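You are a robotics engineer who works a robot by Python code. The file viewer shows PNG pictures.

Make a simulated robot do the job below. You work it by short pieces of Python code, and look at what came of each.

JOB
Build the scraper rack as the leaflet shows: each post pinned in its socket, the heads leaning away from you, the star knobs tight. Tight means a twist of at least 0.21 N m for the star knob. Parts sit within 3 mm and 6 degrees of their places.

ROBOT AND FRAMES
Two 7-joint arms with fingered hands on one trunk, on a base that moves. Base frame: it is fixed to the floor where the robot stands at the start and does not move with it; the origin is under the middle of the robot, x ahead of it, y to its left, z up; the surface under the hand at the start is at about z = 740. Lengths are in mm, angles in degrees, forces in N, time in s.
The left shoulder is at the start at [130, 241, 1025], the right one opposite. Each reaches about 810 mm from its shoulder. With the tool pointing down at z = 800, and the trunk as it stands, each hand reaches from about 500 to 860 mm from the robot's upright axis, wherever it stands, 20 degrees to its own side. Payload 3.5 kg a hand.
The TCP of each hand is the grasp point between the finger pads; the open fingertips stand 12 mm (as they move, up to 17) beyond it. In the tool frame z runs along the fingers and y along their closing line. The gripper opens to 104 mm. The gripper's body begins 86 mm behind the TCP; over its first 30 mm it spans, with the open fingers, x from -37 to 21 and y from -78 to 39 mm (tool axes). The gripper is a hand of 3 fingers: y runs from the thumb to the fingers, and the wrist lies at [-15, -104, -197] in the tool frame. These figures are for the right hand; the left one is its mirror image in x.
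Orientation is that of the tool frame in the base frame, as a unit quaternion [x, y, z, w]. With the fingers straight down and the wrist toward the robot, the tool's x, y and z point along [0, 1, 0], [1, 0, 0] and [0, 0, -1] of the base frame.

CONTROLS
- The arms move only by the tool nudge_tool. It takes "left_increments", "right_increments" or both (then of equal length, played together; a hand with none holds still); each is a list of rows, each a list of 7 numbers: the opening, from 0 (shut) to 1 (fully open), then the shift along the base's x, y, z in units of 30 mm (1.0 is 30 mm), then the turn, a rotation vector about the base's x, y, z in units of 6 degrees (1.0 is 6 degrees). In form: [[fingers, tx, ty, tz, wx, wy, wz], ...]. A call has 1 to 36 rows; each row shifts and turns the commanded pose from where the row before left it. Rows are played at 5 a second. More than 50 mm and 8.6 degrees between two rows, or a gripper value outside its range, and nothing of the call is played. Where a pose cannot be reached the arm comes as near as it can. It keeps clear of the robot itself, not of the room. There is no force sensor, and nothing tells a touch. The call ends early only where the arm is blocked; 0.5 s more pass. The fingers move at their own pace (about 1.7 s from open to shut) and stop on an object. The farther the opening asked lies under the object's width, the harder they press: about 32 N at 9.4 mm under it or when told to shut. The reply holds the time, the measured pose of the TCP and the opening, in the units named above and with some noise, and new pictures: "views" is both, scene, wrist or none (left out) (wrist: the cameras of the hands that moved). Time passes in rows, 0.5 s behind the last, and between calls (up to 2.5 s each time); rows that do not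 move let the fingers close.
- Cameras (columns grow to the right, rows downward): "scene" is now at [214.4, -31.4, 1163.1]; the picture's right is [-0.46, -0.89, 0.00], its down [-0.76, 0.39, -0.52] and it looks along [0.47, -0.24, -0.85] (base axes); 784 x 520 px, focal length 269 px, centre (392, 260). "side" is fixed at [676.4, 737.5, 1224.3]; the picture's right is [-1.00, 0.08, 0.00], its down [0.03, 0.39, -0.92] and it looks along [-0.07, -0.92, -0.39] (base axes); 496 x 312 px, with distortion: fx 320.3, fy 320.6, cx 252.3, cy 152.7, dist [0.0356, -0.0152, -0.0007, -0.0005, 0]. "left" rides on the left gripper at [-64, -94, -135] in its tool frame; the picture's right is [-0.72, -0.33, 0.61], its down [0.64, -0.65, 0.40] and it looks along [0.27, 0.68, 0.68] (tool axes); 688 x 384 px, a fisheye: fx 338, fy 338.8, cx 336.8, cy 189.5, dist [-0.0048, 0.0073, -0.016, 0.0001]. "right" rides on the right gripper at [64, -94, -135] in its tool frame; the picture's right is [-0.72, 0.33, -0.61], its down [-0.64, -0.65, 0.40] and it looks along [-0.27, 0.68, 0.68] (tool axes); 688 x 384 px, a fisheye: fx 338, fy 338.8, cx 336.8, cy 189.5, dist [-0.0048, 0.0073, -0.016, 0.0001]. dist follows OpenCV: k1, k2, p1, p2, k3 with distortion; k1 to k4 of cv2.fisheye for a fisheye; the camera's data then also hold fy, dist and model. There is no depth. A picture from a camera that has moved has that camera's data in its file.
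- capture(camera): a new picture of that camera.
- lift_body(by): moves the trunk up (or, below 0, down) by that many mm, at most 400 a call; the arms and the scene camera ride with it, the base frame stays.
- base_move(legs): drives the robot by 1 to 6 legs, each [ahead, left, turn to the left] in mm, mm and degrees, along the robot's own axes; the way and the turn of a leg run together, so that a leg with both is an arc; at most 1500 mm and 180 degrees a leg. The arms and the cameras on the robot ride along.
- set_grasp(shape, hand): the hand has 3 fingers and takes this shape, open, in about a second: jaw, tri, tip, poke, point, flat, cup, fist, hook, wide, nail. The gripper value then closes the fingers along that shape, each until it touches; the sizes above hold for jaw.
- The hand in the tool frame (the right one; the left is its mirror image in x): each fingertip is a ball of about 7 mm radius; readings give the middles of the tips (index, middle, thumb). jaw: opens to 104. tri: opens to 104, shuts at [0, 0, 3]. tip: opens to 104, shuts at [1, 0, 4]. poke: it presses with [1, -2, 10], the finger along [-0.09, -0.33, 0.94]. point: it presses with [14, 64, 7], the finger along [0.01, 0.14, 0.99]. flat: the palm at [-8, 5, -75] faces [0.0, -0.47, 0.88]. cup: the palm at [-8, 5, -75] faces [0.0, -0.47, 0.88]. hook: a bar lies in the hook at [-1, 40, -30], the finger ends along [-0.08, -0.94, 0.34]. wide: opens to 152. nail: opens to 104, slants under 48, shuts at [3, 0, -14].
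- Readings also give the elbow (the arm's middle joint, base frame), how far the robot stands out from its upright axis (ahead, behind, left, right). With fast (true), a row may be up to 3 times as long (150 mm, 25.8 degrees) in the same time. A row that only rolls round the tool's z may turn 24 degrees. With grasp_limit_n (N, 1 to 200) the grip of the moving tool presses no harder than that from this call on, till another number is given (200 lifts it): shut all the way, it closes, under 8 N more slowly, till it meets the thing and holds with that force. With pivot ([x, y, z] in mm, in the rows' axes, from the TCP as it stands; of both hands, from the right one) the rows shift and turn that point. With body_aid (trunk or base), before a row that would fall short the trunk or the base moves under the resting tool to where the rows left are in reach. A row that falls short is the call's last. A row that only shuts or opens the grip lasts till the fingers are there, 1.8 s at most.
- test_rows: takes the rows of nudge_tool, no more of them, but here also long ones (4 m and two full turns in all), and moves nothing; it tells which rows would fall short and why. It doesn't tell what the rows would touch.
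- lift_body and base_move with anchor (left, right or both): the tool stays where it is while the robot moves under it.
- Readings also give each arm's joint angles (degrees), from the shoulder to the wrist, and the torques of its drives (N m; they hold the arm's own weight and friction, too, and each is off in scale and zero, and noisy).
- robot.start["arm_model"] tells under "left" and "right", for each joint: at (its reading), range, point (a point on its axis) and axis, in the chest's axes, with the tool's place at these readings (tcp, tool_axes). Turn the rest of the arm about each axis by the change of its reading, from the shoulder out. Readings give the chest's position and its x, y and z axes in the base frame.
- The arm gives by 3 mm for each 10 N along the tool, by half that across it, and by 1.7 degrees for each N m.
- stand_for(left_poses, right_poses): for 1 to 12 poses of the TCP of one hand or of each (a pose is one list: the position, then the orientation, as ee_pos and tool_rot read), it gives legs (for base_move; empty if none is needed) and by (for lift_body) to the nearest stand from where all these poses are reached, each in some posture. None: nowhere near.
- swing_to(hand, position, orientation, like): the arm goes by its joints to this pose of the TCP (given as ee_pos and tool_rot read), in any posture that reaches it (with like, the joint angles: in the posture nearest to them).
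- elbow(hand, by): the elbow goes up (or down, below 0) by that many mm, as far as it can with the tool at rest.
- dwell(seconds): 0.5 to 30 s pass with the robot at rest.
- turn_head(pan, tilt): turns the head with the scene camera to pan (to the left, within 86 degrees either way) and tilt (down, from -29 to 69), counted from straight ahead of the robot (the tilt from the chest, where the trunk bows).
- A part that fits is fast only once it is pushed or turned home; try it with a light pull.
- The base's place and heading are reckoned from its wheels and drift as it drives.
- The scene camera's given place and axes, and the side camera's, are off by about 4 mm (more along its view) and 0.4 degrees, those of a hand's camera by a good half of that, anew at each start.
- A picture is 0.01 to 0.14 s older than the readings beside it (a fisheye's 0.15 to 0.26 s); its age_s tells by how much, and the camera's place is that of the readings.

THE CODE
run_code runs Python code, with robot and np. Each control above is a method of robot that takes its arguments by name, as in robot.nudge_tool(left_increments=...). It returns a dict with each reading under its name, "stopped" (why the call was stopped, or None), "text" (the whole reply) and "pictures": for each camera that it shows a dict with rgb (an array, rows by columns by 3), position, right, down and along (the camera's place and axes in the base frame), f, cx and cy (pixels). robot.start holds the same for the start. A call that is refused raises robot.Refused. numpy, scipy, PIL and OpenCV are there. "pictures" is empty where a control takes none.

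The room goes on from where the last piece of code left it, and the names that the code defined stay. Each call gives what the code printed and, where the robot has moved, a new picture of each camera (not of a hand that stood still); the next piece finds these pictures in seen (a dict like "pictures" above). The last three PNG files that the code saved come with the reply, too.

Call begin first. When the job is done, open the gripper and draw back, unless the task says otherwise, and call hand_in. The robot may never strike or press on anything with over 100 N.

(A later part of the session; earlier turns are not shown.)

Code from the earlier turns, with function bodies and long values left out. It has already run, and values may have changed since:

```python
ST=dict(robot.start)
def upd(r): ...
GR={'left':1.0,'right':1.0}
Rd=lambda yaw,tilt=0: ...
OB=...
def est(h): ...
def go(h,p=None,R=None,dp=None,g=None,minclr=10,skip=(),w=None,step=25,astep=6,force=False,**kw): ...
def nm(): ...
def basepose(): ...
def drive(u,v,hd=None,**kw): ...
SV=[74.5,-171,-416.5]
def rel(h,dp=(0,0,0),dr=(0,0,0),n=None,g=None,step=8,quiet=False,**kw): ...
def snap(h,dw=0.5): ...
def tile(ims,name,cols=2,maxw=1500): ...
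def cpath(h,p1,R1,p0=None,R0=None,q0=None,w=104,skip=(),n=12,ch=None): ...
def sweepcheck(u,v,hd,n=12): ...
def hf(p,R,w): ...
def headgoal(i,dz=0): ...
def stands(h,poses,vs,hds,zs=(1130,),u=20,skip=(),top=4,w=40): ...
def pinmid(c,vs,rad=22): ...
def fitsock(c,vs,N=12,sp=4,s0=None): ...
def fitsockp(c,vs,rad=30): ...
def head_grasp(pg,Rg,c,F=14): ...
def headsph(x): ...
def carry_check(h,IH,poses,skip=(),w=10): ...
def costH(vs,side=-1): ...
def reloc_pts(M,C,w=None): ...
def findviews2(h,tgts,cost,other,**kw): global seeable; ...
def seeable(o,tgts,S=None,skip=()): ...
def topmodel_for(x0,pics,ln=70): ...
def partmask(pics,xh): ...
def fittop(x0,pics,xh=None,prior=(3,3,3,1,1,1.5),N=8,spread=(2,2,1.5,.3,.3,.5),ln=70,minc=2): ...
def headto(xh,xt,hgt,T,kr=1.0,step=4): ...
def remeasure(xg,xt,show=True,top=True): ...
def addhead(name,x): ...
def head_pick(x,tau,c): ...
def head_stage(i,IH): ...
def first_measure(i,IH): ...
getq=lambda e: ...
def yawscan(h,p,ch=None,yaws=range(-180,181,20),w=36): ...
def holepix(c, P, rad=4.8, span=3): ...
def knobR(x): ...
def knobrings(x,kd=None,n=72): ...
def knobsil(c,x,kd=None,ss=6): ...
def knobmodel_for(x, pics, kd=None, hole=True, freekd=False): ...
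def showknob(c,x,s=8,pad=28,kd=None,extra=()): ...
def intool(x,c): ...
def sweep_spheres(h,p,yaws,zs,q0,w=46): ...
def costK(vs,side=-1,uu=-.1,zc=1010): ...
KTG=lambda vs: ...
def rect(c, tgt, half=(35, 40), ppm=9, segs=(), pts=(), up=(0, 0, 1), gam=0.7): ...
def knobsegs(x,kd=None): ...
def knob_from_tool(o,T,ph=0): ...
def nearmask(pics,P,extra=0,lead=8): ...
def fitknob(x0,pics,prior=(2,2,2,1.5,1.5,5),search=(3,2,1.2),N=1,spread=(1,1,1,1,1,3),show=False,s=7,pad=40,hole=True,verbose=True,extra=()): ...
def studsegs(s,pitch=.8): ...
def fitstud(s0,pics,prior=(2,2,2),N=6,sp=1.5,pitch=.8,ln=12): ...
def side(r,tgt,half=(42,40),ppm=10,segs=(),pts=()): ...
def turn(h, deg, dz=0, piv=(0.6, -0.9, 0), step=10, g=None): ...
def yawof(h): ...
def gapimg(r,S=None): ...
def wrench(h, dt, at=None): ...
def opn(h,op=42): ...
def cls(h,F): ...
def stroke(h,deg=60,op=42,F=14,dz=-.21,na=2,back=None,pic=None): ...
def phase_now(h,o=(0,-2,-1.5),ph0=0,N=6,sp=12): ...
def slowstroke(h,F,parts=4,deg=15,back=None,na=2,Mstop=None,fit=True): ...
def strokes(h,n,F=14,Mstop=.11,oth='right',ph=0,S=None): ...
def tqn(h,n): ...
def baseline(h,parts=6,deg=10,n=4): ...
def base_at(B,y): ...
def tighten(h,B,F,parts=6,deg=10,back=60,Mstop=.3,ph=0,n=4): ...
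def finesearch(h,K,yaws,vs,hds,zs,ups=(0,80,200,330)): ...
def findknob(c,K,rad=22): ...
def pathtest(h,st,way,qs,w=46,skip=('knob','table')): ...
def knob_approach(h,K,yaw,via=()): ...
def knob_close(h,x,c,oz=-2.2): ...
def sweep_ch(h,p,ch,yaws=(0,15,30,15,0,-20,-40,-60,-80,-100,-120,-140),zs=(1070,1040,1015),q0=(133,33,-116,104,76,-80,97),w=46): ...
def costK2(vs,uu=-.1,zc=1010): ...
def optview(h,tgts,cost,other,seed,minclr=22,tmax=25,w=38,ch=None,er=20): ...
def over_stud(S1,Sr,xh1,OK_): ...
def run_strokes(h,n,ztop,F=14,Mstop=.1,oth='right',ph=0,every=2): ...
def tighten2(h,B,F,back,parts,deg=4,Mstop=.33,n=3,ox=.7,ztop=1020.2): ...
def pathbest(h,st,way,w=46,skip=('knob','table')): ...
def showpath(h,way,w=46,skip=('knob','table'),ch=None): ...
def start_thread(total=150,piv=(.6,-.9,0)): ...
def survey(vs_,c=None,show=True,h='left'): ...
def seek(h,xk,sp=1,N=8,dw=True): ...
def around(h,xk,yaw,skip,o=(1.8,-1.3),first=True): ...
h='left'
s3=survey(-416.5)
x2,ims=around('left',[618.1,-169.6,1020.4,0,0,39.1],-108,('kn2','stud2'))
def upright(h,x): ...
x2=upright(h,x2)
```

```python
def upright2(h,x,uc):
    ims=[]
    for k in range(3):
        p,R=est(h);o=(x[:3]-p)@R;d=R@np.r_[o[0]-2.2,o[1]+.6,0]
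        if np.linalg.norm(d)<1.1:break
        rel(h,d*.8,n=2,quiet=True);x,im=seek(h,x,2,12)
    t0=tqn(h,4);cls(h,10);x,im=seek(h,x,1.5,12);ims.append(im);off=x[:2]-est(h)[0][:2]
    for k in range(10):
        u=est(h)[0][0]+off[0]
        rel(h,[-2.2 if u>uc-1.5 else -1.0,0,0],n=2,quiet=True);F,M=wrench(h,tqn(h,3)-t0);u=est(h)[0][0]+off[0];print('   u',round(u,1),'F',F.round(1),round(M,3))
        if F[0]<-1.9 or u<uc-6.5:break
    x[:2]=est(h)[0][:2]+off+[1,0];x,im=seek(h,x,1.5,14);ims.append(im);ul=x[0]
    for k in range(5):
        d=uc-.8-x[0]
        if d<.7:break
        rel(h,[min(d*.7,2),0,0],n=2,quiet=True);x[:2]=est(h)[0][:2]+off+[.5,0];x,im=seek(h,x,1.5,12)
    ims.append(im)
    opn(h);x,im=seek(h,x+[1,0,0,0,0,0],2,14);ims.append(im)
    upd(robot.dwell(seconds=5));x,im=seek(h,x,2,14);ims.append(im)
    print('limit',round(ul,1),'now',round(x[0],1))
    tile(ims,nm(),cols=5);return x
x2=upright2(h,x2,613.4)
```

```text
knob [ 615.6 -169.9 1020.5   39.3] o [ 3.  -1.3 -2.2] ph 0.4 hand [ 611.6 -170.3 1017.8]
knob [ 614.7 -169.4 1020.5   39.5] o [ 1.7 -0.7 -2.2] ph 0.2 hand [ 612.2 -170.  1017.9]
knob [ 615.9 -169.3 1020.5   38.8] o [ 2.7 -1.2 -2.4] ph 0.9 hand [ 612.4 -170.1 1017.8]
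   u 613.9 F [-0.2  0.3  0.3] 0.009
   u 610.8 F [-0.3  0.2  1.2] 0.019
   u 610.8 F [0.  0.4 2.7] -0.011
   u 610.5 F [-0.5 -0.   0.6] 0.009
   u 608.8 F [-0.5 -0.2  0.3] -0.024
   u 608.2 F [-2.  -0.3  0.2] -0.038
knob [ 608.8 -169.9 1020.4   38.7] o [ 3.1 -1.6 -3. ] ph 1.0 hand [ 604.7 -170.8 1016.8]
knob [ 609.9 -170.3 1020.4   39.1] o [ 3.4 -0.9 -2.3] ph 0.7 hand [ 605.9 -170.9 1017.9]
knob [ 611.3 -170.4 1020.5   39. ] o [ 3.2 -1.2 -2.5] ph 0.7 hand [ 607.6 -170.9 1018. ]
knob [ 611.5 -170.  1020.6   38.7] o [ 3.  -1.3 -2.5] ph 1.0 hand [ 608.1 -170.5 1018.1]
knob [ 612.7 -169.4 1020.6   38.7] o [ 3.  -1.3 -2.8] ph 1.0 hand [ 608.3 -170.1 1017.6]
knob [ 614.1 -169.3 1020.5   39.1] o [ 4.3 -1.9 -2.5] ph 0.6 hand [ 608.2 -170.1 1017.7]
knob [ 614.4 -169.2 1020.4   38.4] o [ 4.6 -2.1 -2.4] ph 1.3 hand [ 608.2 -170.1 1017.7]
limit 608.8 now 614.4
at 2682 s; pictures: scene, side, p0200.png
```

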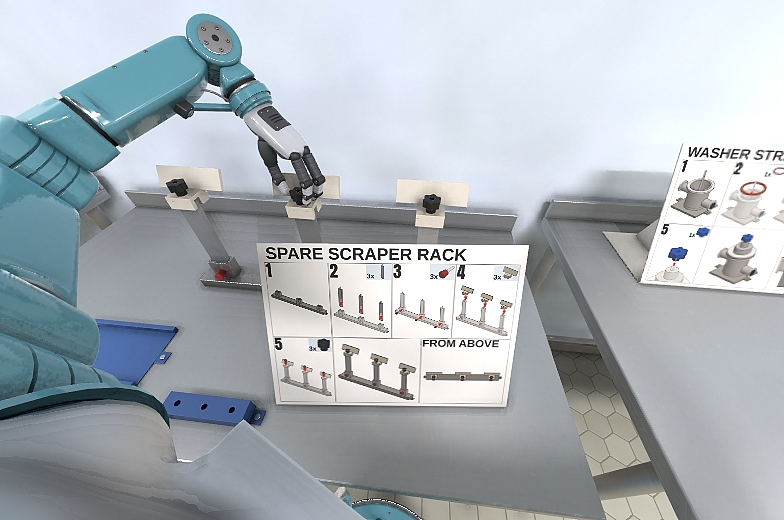

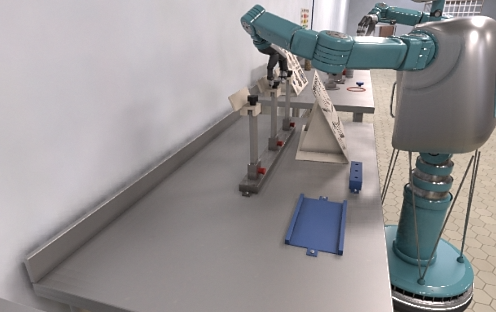

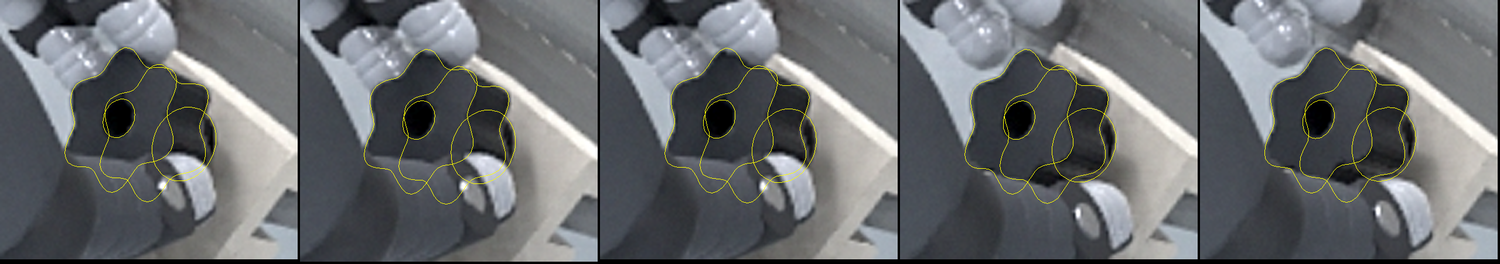

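```python
rel(h,[2,0,0],n=1,quiet=True)
rel('left',[0,0,50],step=6)
print(OB['wall'],OB['sock2'],OB['pinBin'])
go('left',[640,-90,1085],Rd(-80),minclr=20)
upd(robot.dwell(seconds=.6));c=snap('left');print(c['position'])
def pinview(c,vs_,ppm=9):
    pm=pinmid(c,vs_,rad=18);print(vs_,'pinmid',pm.round(1))
    return rect(c,[602,vs_,795],half=(38,38),ppm=ppm)
tile([pinview(c,-171),pinview(c,-416.5)],nm(),cols=2)
cP=c
```

```text
l at [ 612. -170. 1069.] w 40.7 tq [9.29, -3.23, 5.36, 0.54, 0.54, 0.11, 0.1]
(array([1001.5,    0. , 1250. ]), array([[1., 0., 0.],
       [0., 1., 0.],
       [0., 0., 1.]]), array([  98.5, 2000. , 1250. ])) (array([ 615., -171.,  788.]), array([[1., 0., 0.],
       [0., 1., 0.],
       [0., 0., 1.]]), array([14., 26., 28.])) (array([ 590.5, -171. ,  789. ]), array([[1., 0., 0.],
       [0., 1., 0.],
       [0., 0., 1.]]), array([10.5, 11. , 11. ]))
l at [ 640.2  -89.1 1084.7] err [ 0.2  0.9 -0.3] [-0.1  0.2 -0.1] w 40.7 q [116, 78, -76, 72, 117, -98, -54] clr (38.7, 'kn2', 0)
[ 559.39   -7.35 1219.77]
-171 pinmid [ 590.2 -169.8  789.3]
-416.5 pinmid [ 590.5 -414.8  789.3]
at 2687 s; pictures: scene, left, side, p0201.png
```

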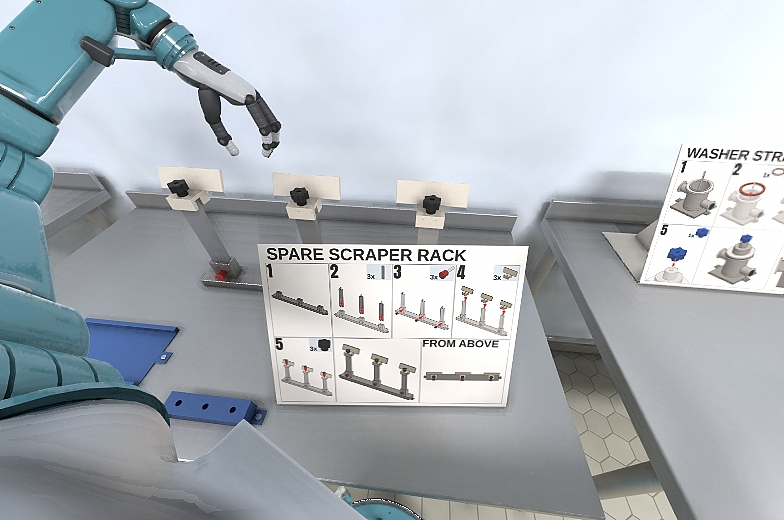

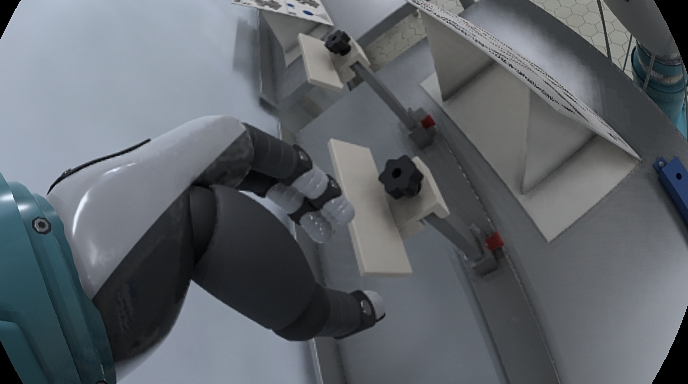

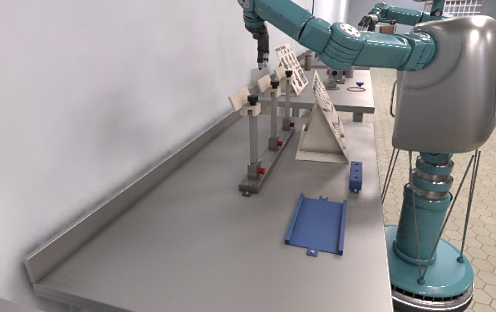

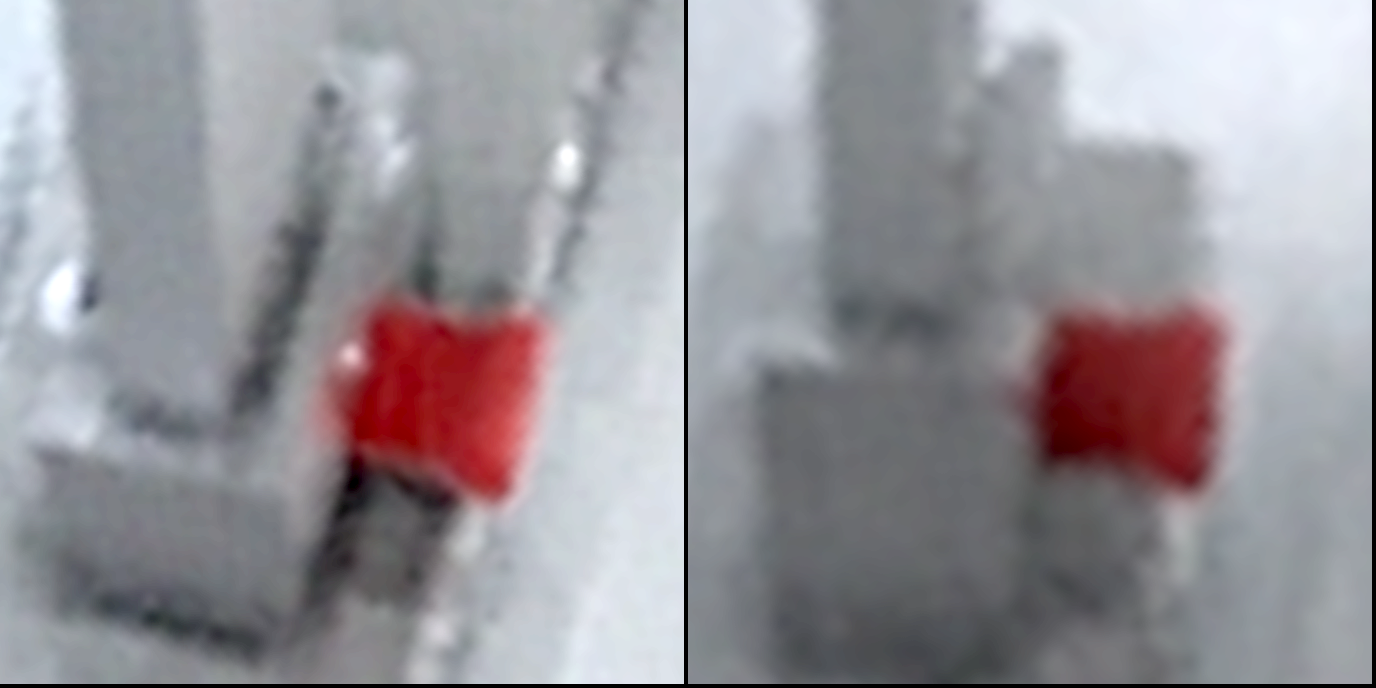

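```python
go('left',[590,-95,1115],Rd(-60),minclr=20)
sc=sweepcheck(15,-100,-23.6);print(sc)
```

```text
l at [ 591.1  -95.2 1115.1] err [ 1.1 -0.2  0.1] [ 0.2 -0.2  0.1] w 40.7 q [120, 89, -72, 94, 111, -93, -24] clr (46.4, 'hd2_1', 7)
{'left': (83.5, 'kn1', 0), 'right': (202.4, 'leaf', 7), 'trunk': 62.6}
at 2689 s; pictures: scene, left, side
```

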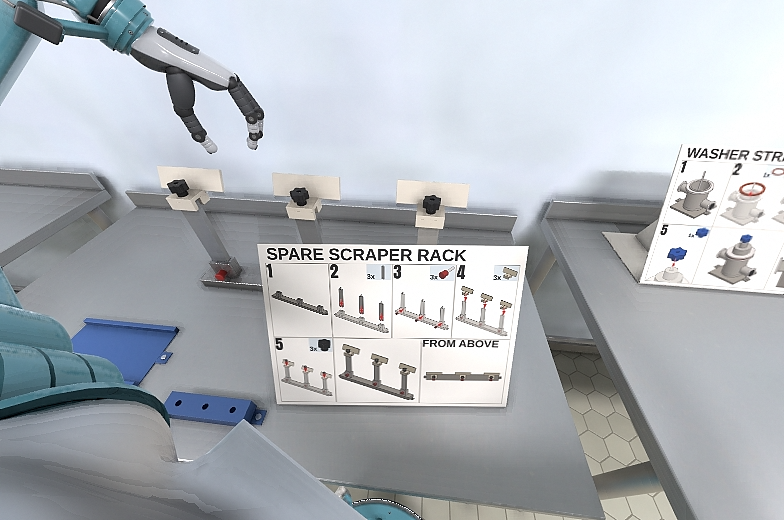

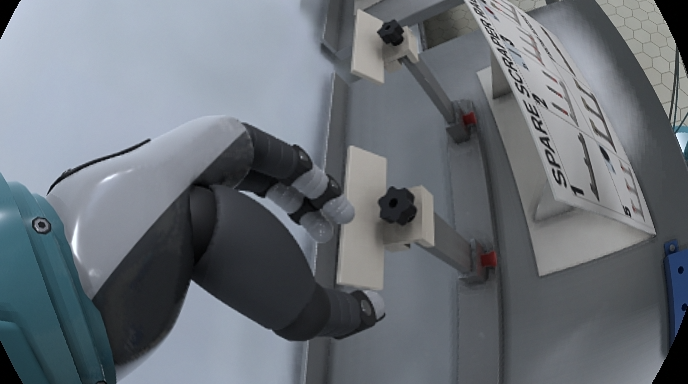

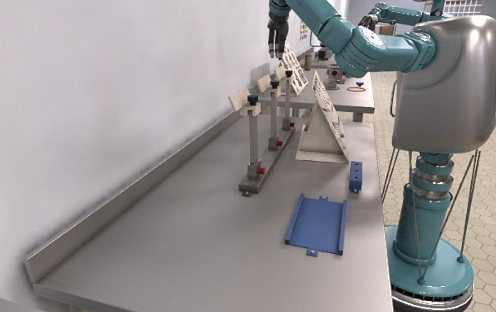

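```python
c=snap('left');ref=[pinmid(c,v_,rad=18) for v_ in(-171,-416.5)];print(ref)
r=drive(13,-100,-23.6);print(r['stopped'],basepose())
upd(robot.dwell(seconds=.6));c=snap('left')
M=[pinmid(c,v_,rad=26) for v_ in SV];print(M,est('left')[0])
```

```text
[array([ 590.04, -170.93,  789.3 ]), array([ 590.26, -415.83,  789.3 ])]
l p [ 590.1  170.9 1114.2] z [0.003, 0.004, -1.0] y [0.496, -0.868, -0.002] w 40.7 q [120, 89, -72, 94, 111, -93, -24] el [ 346.  356. 1143.]
r p [ 336.7 -469.6 1135.3] z [0.247, 0.487, -0.838] y [0.294, 0.786, 0.544] w 36.8 q [136, 70, -111, 99, -13, 69, 107] el [  -2. -644. 1189.]
base [ 20. -92.] -23.6 chest [  83. -119. 1130.] t 2691.2
None (np.float64(19.562726659446945), np.float64(-92.25079124333502), np.float64(-23.609715396480315))
[array([590.92,  77.95, 789.3 ]), array([ 590.86, -168.01,  789.3 ]), array([ 590.61, -412.16,  789.3 ])] [ 590.37  171.49 1114.59]
at 2692 s; pictures: scene, right, left, side
```

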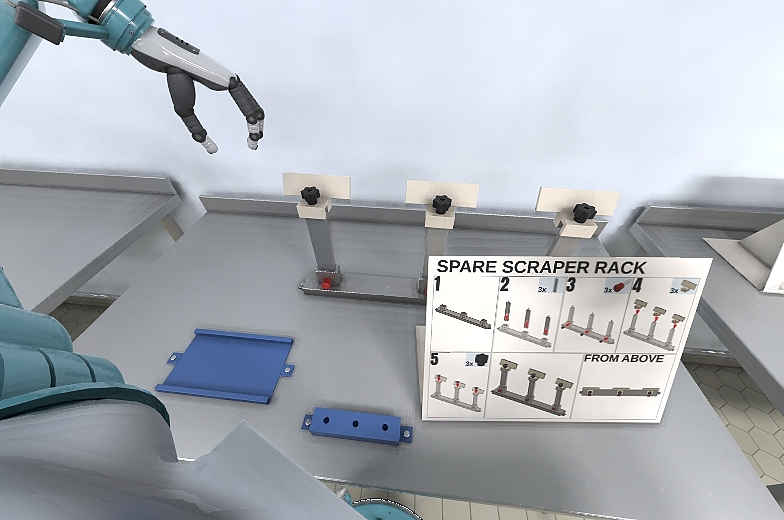

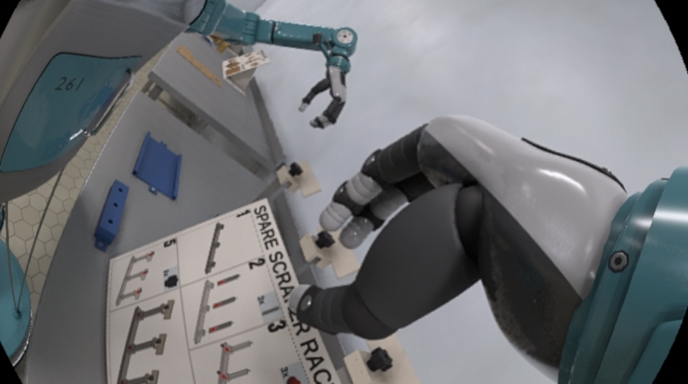

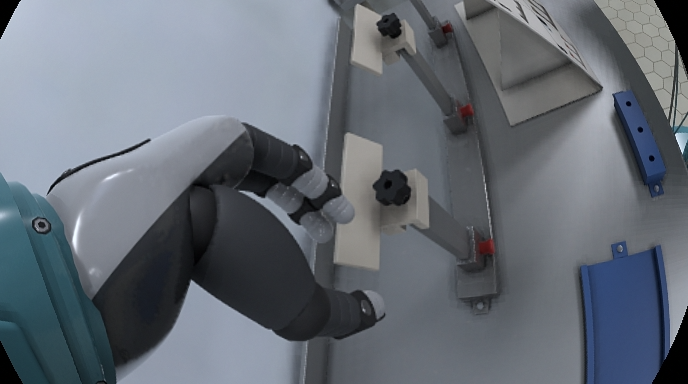

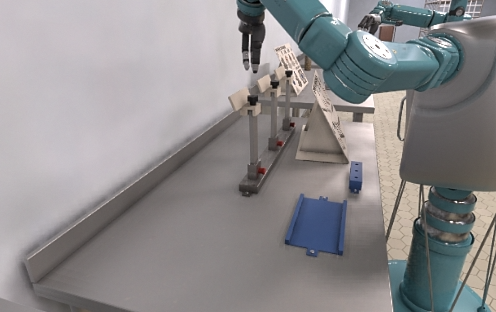

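```python
reloc_pts(M,[[590.2,74.5],[590.2,-171],[590.2,-416]])
go('left',[590,74.5+75,1090],Rd(-60),minclr=20)
s1=survey(74.5)
tile(s1[4],nm(),cols=3)
```

```text
shift [0.6  3.43] yaw -0.04 res [[-0.0, 0.0], [0.1, -0.4], [-0.0, 0.4]]
l at [ 590.1  148.9 1091.5] err [ 0.1 -0.6  1.5] [ 0.3 -0.2 -0.2] w 40.7 q [117, 90, -74, 99, 110, -88, -22] clr (64.6, 'kn1', 0)
[(253, [-2.1, 0.1, -0.1]), (253, [-2.1, 0.1, -0.1]), (253, [-2.1, 0.1, -0.1]), (253, [-2.1, 0.1, -0.1]), (253, [-2.1, 0.1, -0.1])]
[681, 680, 680, 522, 435, 399, 347, 283]
fit [618.85  74.08 994.39  -0.23   1.6   -1.26] sd [0.13 0.13 0.2  0.14 0.18 0.1 ] n 102 med 0.18
sock [612.9  74.6 816.5] pin-sock [-23.5  -0.6] head-sock [  6.   -0.5 177.9] [-0.2  1.6 -1.3] knob-sock [  5.1  -0.5 204.5] [ 0.  -0.2 46.1]
at 2694 s; pictures: scene, left, side, p0202.png
```

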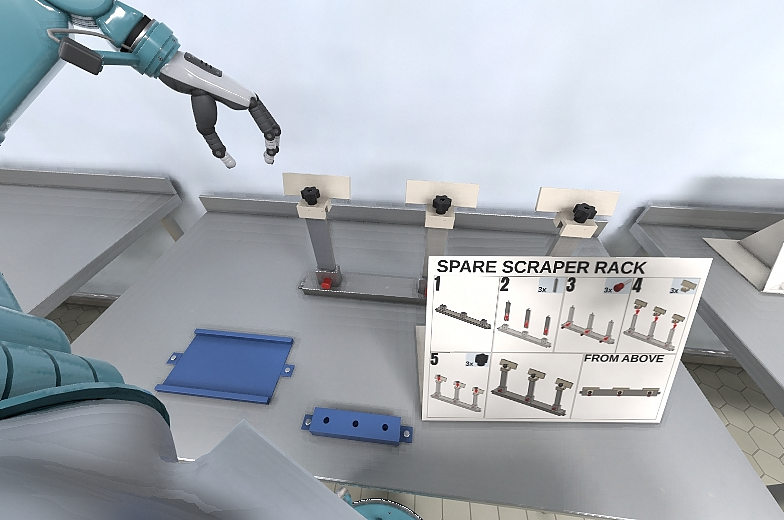

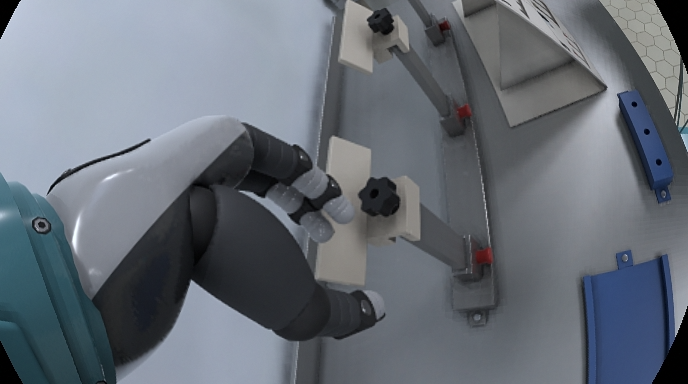

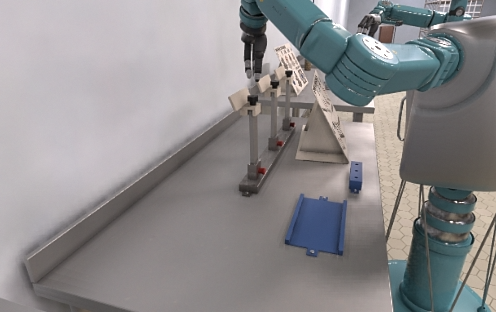

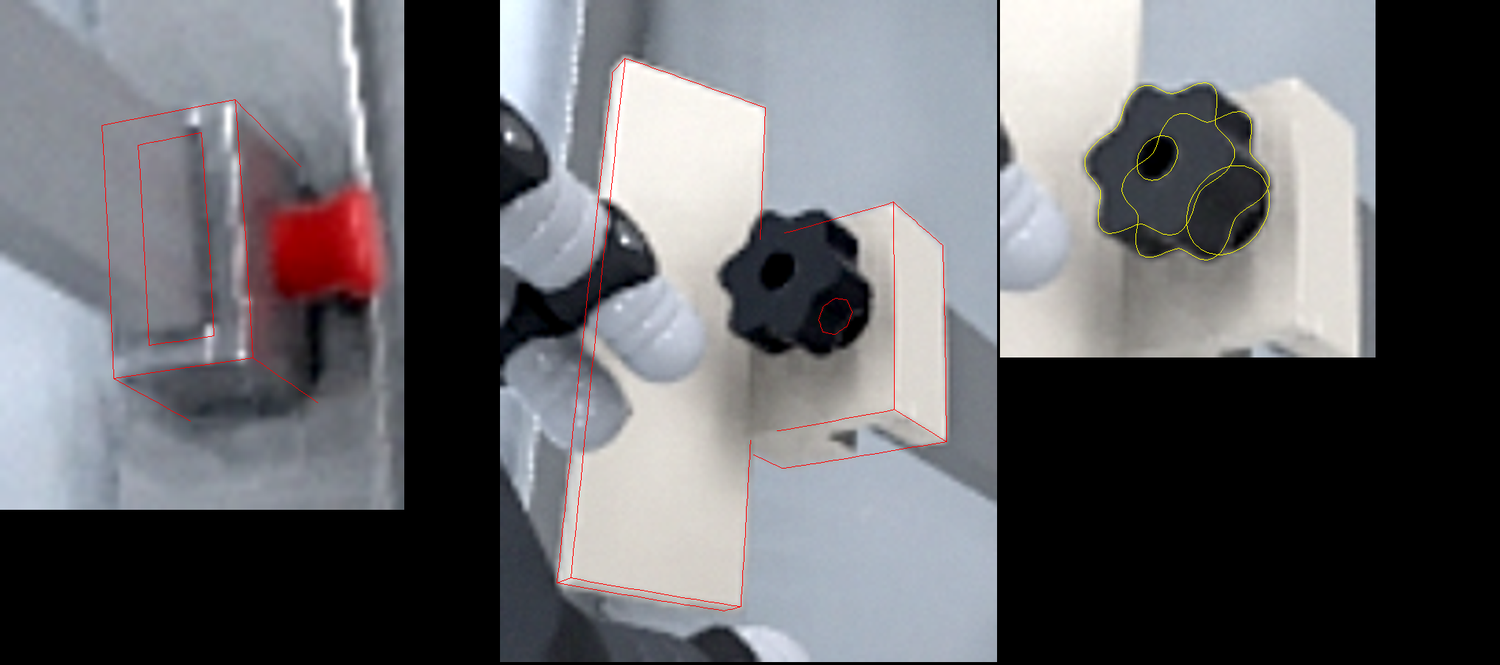

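```python
go('left',[605,95,1085],Rd(-90),minclr=20)
x1,ims=around('left',[618.0,74.1,1020.4,0,0,46.1],-104,('kn1','stud1'),o=(2.2,-.6))
tile(ims,nm(),cols=3)
```

```text
l at [ 605.7   94.2 1084.4] err [ 0.7 -0.8 -0.6] [-0.2  0.4  0.3] w 40.7 q [112, 76, -74, 85, 121, -94, -47] clr (53.0, 'kn1', 7)
l at [ 615.    75.5 1065. ] err [-0.8  1.5  0. ] [-0.2  0.  -0.3] w 40.7 q [111, 70, -77, 79, 124, -97, -62] clr (34.1, 'kn1', 0)
knob [ 619.8   74.9 1020.8   46.4] o [ 4.4 -0.1 43.9] ph -0.5 hand [ 615.2   75.8 1064.8]
l at [ 617.    73.8 1036.1] err [-0.6 -1.1  0.1] [-0.2  0.  -0.2] w 40.7 q [107, 71, -77, 80, 124, -94, -64] clr (24.7, 'hd1_1', 14)
knob [ 619.4   74.4 1020.5   46.1] o [ 1.5 -0.7 15.4] ph -0.2 hand [ 617.2   74.  1036.3]
l at [ 618.3   75.8 1017.8] w 40.7 tq [8.39, -0.71, 5.51, 0.26, 0.61, 0.18, 0.02]
knob [ 619.3   74.7 1020.4   46.1] o [ 1.1  1.1 -2.9] ph -0.1 hand [ 618.2   75.9 1017.7]
at 2703 s; pictures: scene, left, side, p0203.png
```

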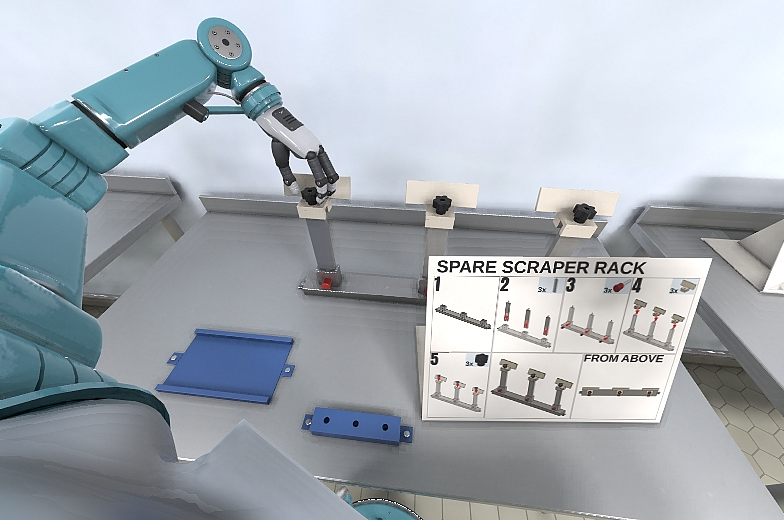

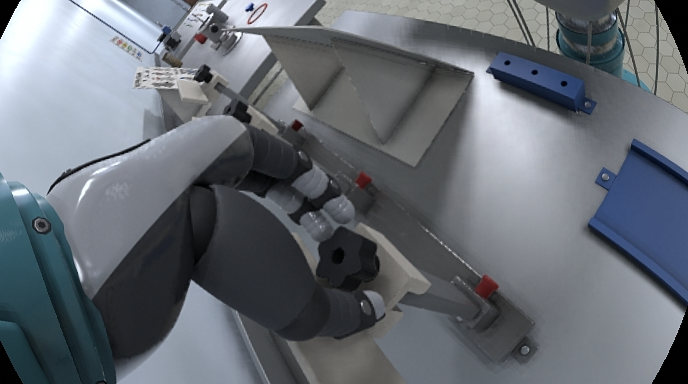

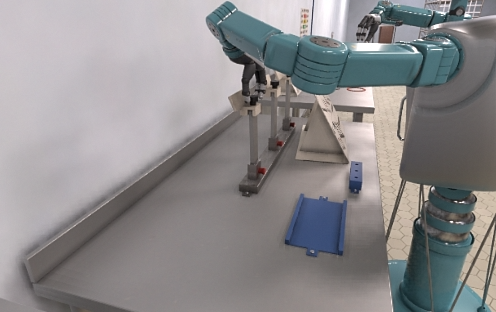

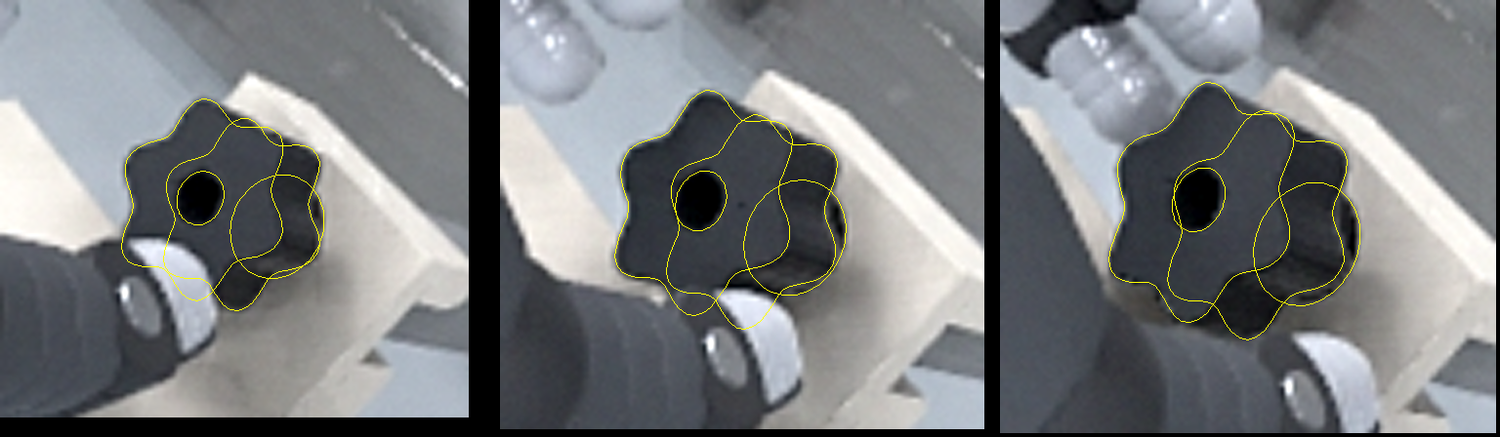

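```python
x1=upright2('left',x1,614.4)
```

```text
knob [ 619.    74.2 1020.5   46.4] o [ 1.8 -0.1 -3.7] ph -0.3 hand [ 616.8   74.5 1016.9]
knob [ 619.4   74.9 1020.6   45.5] o [ 1.9 -0.9 -4. ] ph 0.6 hand [ 616.9   74.4 1016.9]
   u 618.1 F [0.  0.3 0.2] -0.03
   u 615.6 F [0.  0.1 0.7] 0.004
   u 613.4 F [-0.3 -0.4  0.3] -0.001
   u 610.4 F [-0.5 -0.6  0. ] -0.024
   u 609.4 F [-1.1 -0.6 -0.2] 0.021
   u 608.8 F [-1.6 -0.5 -0.3] -0.025
   u 608.2 F [-3.6 -0.4 -1. ] 0.006
knob [ 609.5   73.7 1020.4   45.6] o [ 3.5 -0.5 -3.4] ph 0.5 hand [ 605.7   73.3 1016.7]
knob [ 609.5   73.4 1020.4   46.1] o [ 3.2 -0.5 -3.6] ph 0.1 hand [ 606.1   73.5 1016.5]
knob [ 612.4   73.4 1020.5   46. ] o [ 3.  -0.6 -3.6] ph 0.0 hand [ 608.7   73.2 1016.9]
knob [ 613.8   72.3 1020.5   43.7] o [ 2.7 -0.4 -3.4] ph 2.4 hand [ 610.4   72.4 1017. ]
knob [ 614.7   73.9 1020.4   46.8] o [ 4.3 -2.1 -2.7] ph -0.7 hand [ 609.7   72.6 1017.7]
knob [ 614.6   73.9 1020.4   46.8] o [ 4.2 -2.1 -2.7] ph -0.6 hand [ 609.7   72.6 1017.7]
limit 609.5 now 614.6
at 2735 s; pictures: scene, left, side, p0204.png
```

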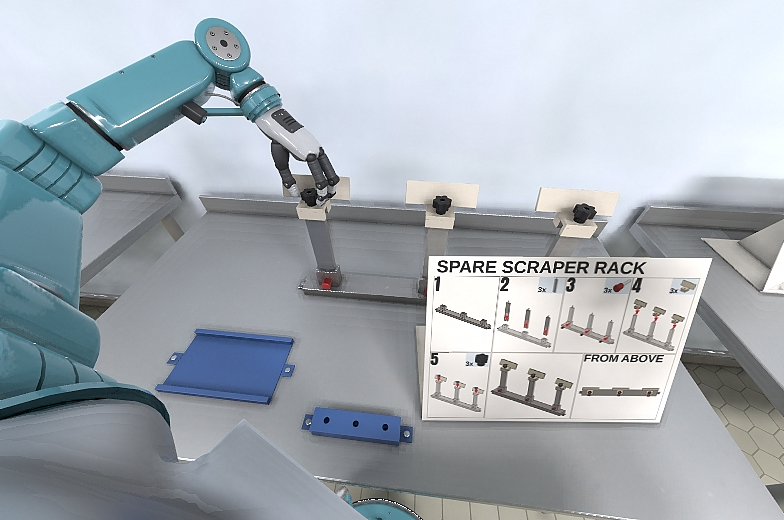

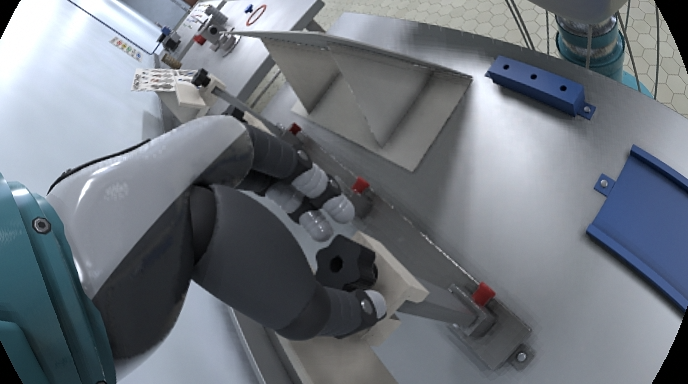

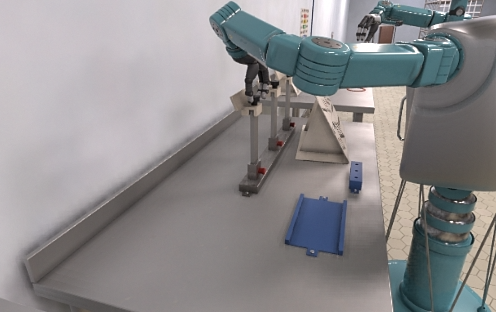

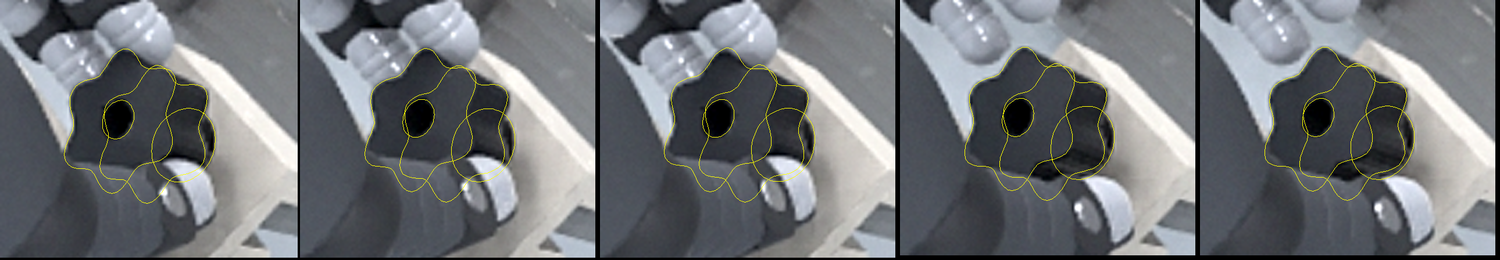

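```python
rel(h,[2,.5,0],n=1,quiet=True)
rel('left',[0,0,52],step=6)
go('left',[645,160,1085],Rd(-80),minclr=20)
upd(robot.dwell(seconds=.6));c=snap('left');print(c['position'])
ims=[pinview(c,v_,ppm=6) for v_ in SV]
ims+=[rect(c,[622,v_,1000],half=(57,57),ppm=4) for v_ in SV]
for v_,yw in zip(SV,(46.3,39.3,49.2)):
    xk=fitknob(np.array([614.5,v_,1020.4,0,0,yw]),[c],prior=(3,3,.2,.3,.3,8),N=12,spread=(2,2,0,0,0,4),verbose=False);print(xk.round(1))
tile(ims,nm(),cols=3)
```

```text
l at [ 611.6   73.9 1068.9] w 41.8 tq [8.8, -1.2, 5.11, 0.99, 0.55, 0.3, 0.02]
l at [ 645.1  159.5 1084.2] err [ 0.1 -0.5 -0.8] [ 0.1 -0.1 -0.1] w 41.8 q [112, 76, -71, 72, 115, -97, -52] clr (37.9, 'kn1', 0)
[ 563.73  240.24 1219.17]
74.5 pinmid [589.4  73.9 789.3]
-171 pinmid [ 589.2 -172.3  789.3]
-416.5 pinmid [ 589.1 -418.8  789.3]
[ 614.5   73.9 1020.7   -0.5   -0.1   46.6]
[ 614.6 -173.5 1020.1    0.3   -0.    35.9]
Traceback (most recent call last):
  File "code251", line 14, in fitknob
    x=edgefit(m,xs,pics,prior,search=search if it==0 else search[1:],mask=om,verbose=False)
  File "code29", line 35, in edgefit
    x,cov=GN(f,x,5,len(ob))
          ~~^^^^^^^^^^^^^^^
  File "code24", line 16, in GN
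    r=f(x);J=np.stack([(f(x+1e-3*e)-r)/1e-3 for e in np.eye(len(x))],1)
  File "code29", line 34, in f
    return np.r_[np.concatenate(r),(x-x0)/prior]
                 ~~~~~~~~~~~~~~^^^
ValueError: need at least one array to concatenate
at 2741 s; pictures: scene, left, side
```

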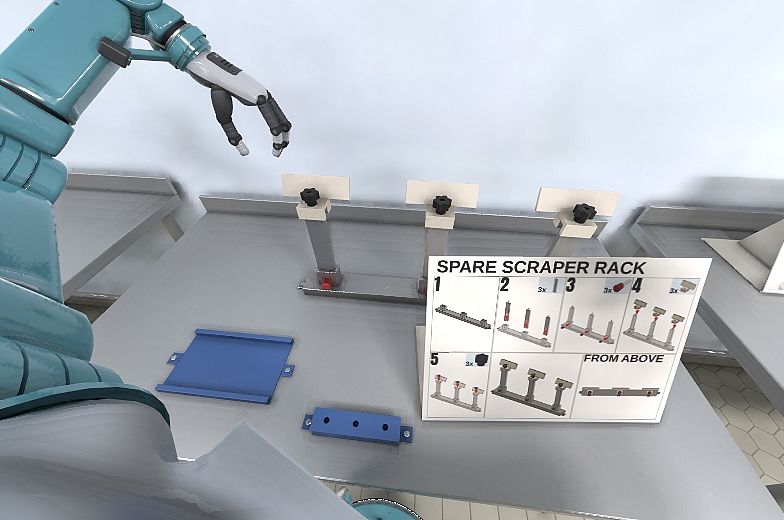

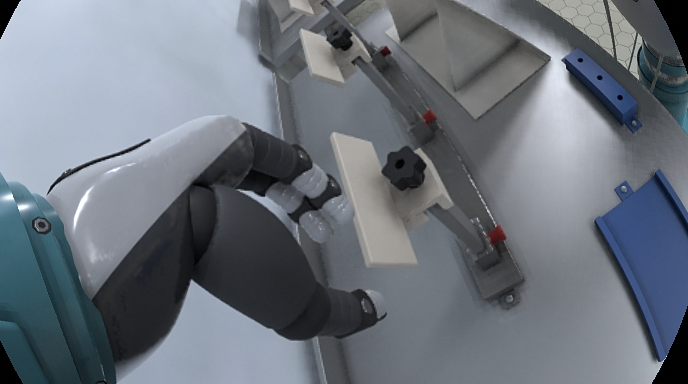

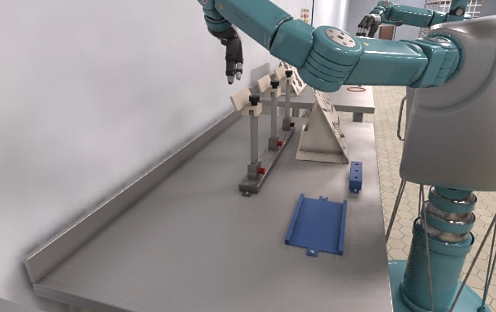

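```python
tile(ims[:5],nm(),cols=3)
go('left',[560,230,1110],Rd(-45),minclr=25)
go('left',[470,300,1110],Rd(-30),minclr=25,g=1.0)
r=upd(robot.nudge_tool(right_increments=[[1,0,0,0,0,0,0]]*2,views='none'));GR['right']=1
upd(robot.dwell(seconds=10))
cs=snap('scene')
from PIL import Image
a=Image.fromarray(cs['rgb']).crop((270,150,730,440)).resize((1610,1015),Image.LANCZOS);a.save(nm())
print(ST['left_gripper_width'],ST['right_gripper_width'],est('left')[0],est('right')[0])
```

```text
l at [ 559.9  228.7 1108.7] err [-0.1 -1.3 -1.3] [ 0.  -0.2  0.1] w 41.8 q [115, 100, -64, 100, 107, -94, -16] clr (46.7, 'hd1_1', 7)
l at [ 470.8  301.8 1111.7] err [0.8 1.8 1.7] [-0.1  0.  -0.1] w 98.7 q [120, 117, -59, 109, 107, -102, -9] clr (104.2, 'hd1_1', 7)
98.7 102.6 [ 471.33  301.45 1111.78] [ 335.89 -472.3  1135.  ]
at 2756 s; pictures: scene, right, left, side, p0205.png, p0206.png
```

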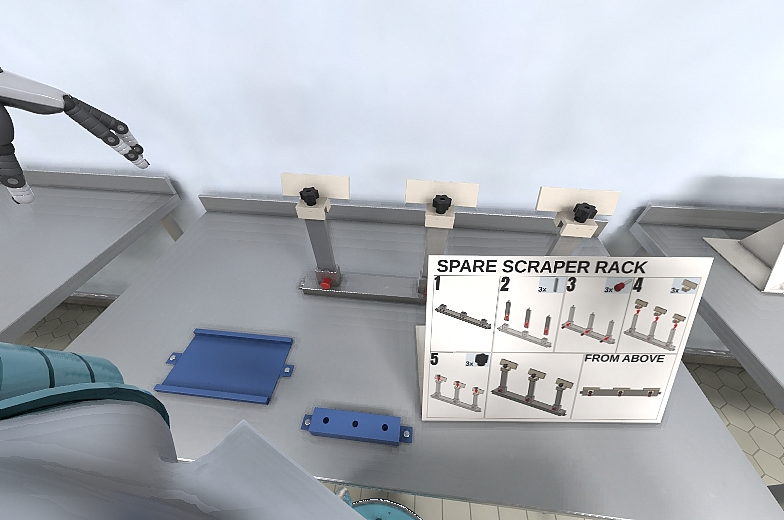

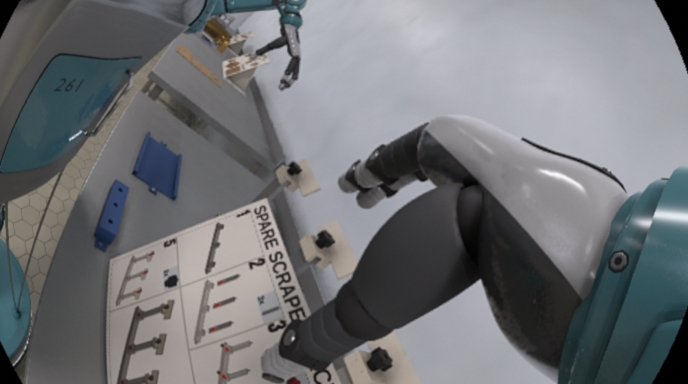

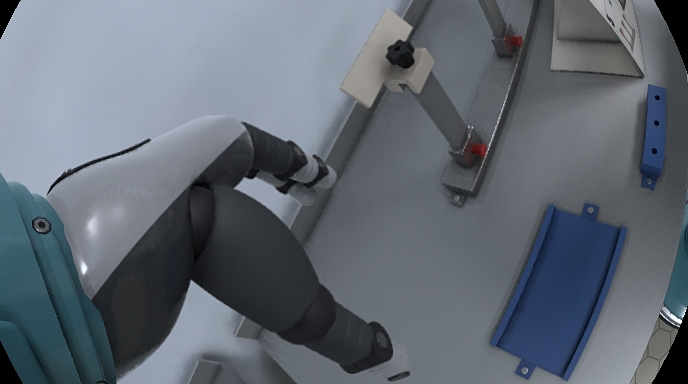

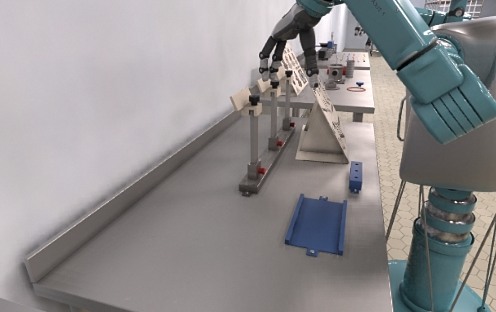

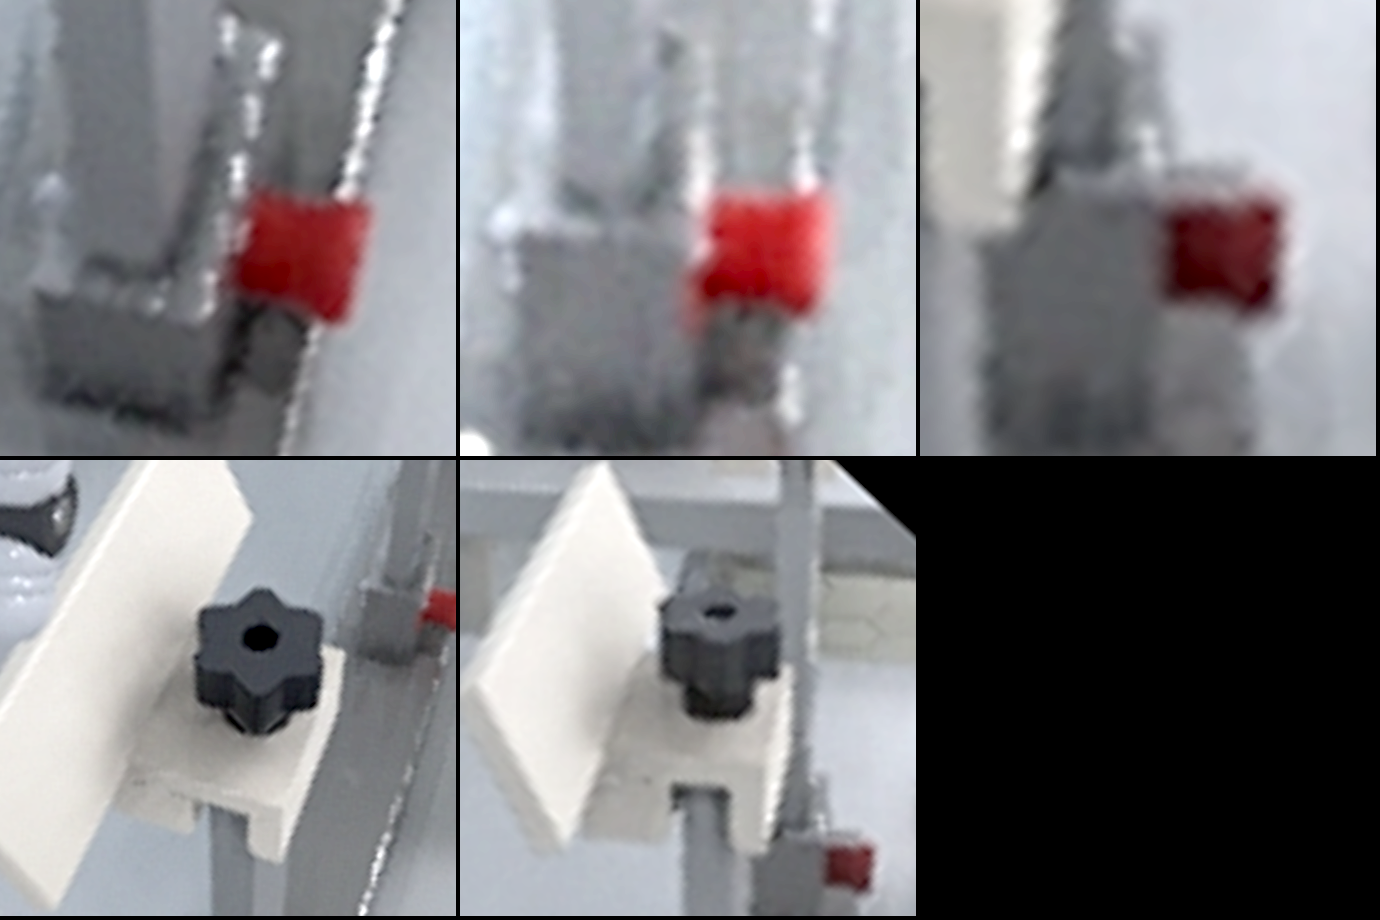

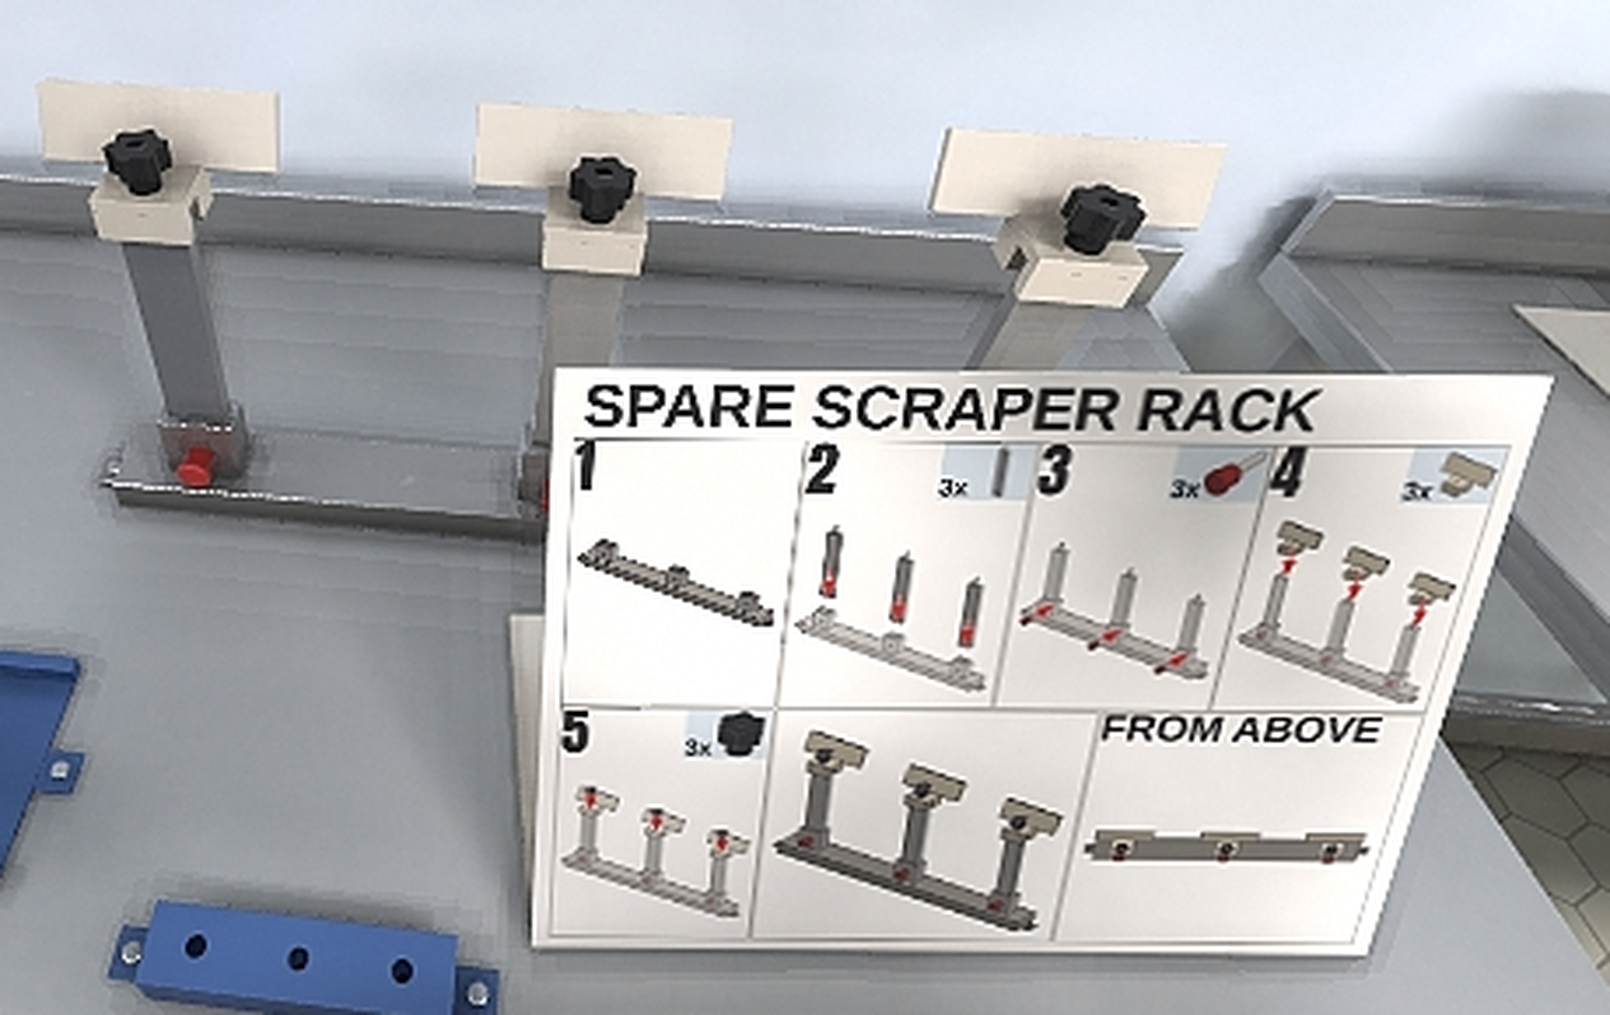

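```python
cs=snap('scene');cr=snap('right')
for c_,nme in((cs,'scene'),(cr,'right')):
    for v_,yw in zip(SV,(46.3,39.3,49.2)):
        try:
            xk=fitknob(np.array([614.5,v_,1020.4,0,0,yw]),[c_],prior=(4,4,.15,.3,.3,4),N=14,spread=(3,3,0,0,0,2),verbose=False);print(nme,xk.round(1))
        except Exception as e:print(nme,v_,'no fit')
sd=robot.capture(camera='side')['pictures']['side']['rgb']
Image.fromarray(sd).crop((205,50,335,205)).resize((910,1085),Image.LANCZOS).save(nm())
```

```text
scene [ 614.1   78.  1020.3   -0.     0.1   48.2]
scene [ 615.4 -167.8 1020.3   -0.1    0.    38. ]
scene [ 616.6 -413.1 1020.3   -0.    -0.    50.7]
right [ 614.2   75.5 1020.3   -0.1    0.2   45.3]
right [ 614.7 -170.6 1020.2   -0.1    0.3   35.6]
right [ 615.  -418.2 1020.2    0.2   -0.    49.7]
at 2757 s; pictures: scene, side, p0207.png
```

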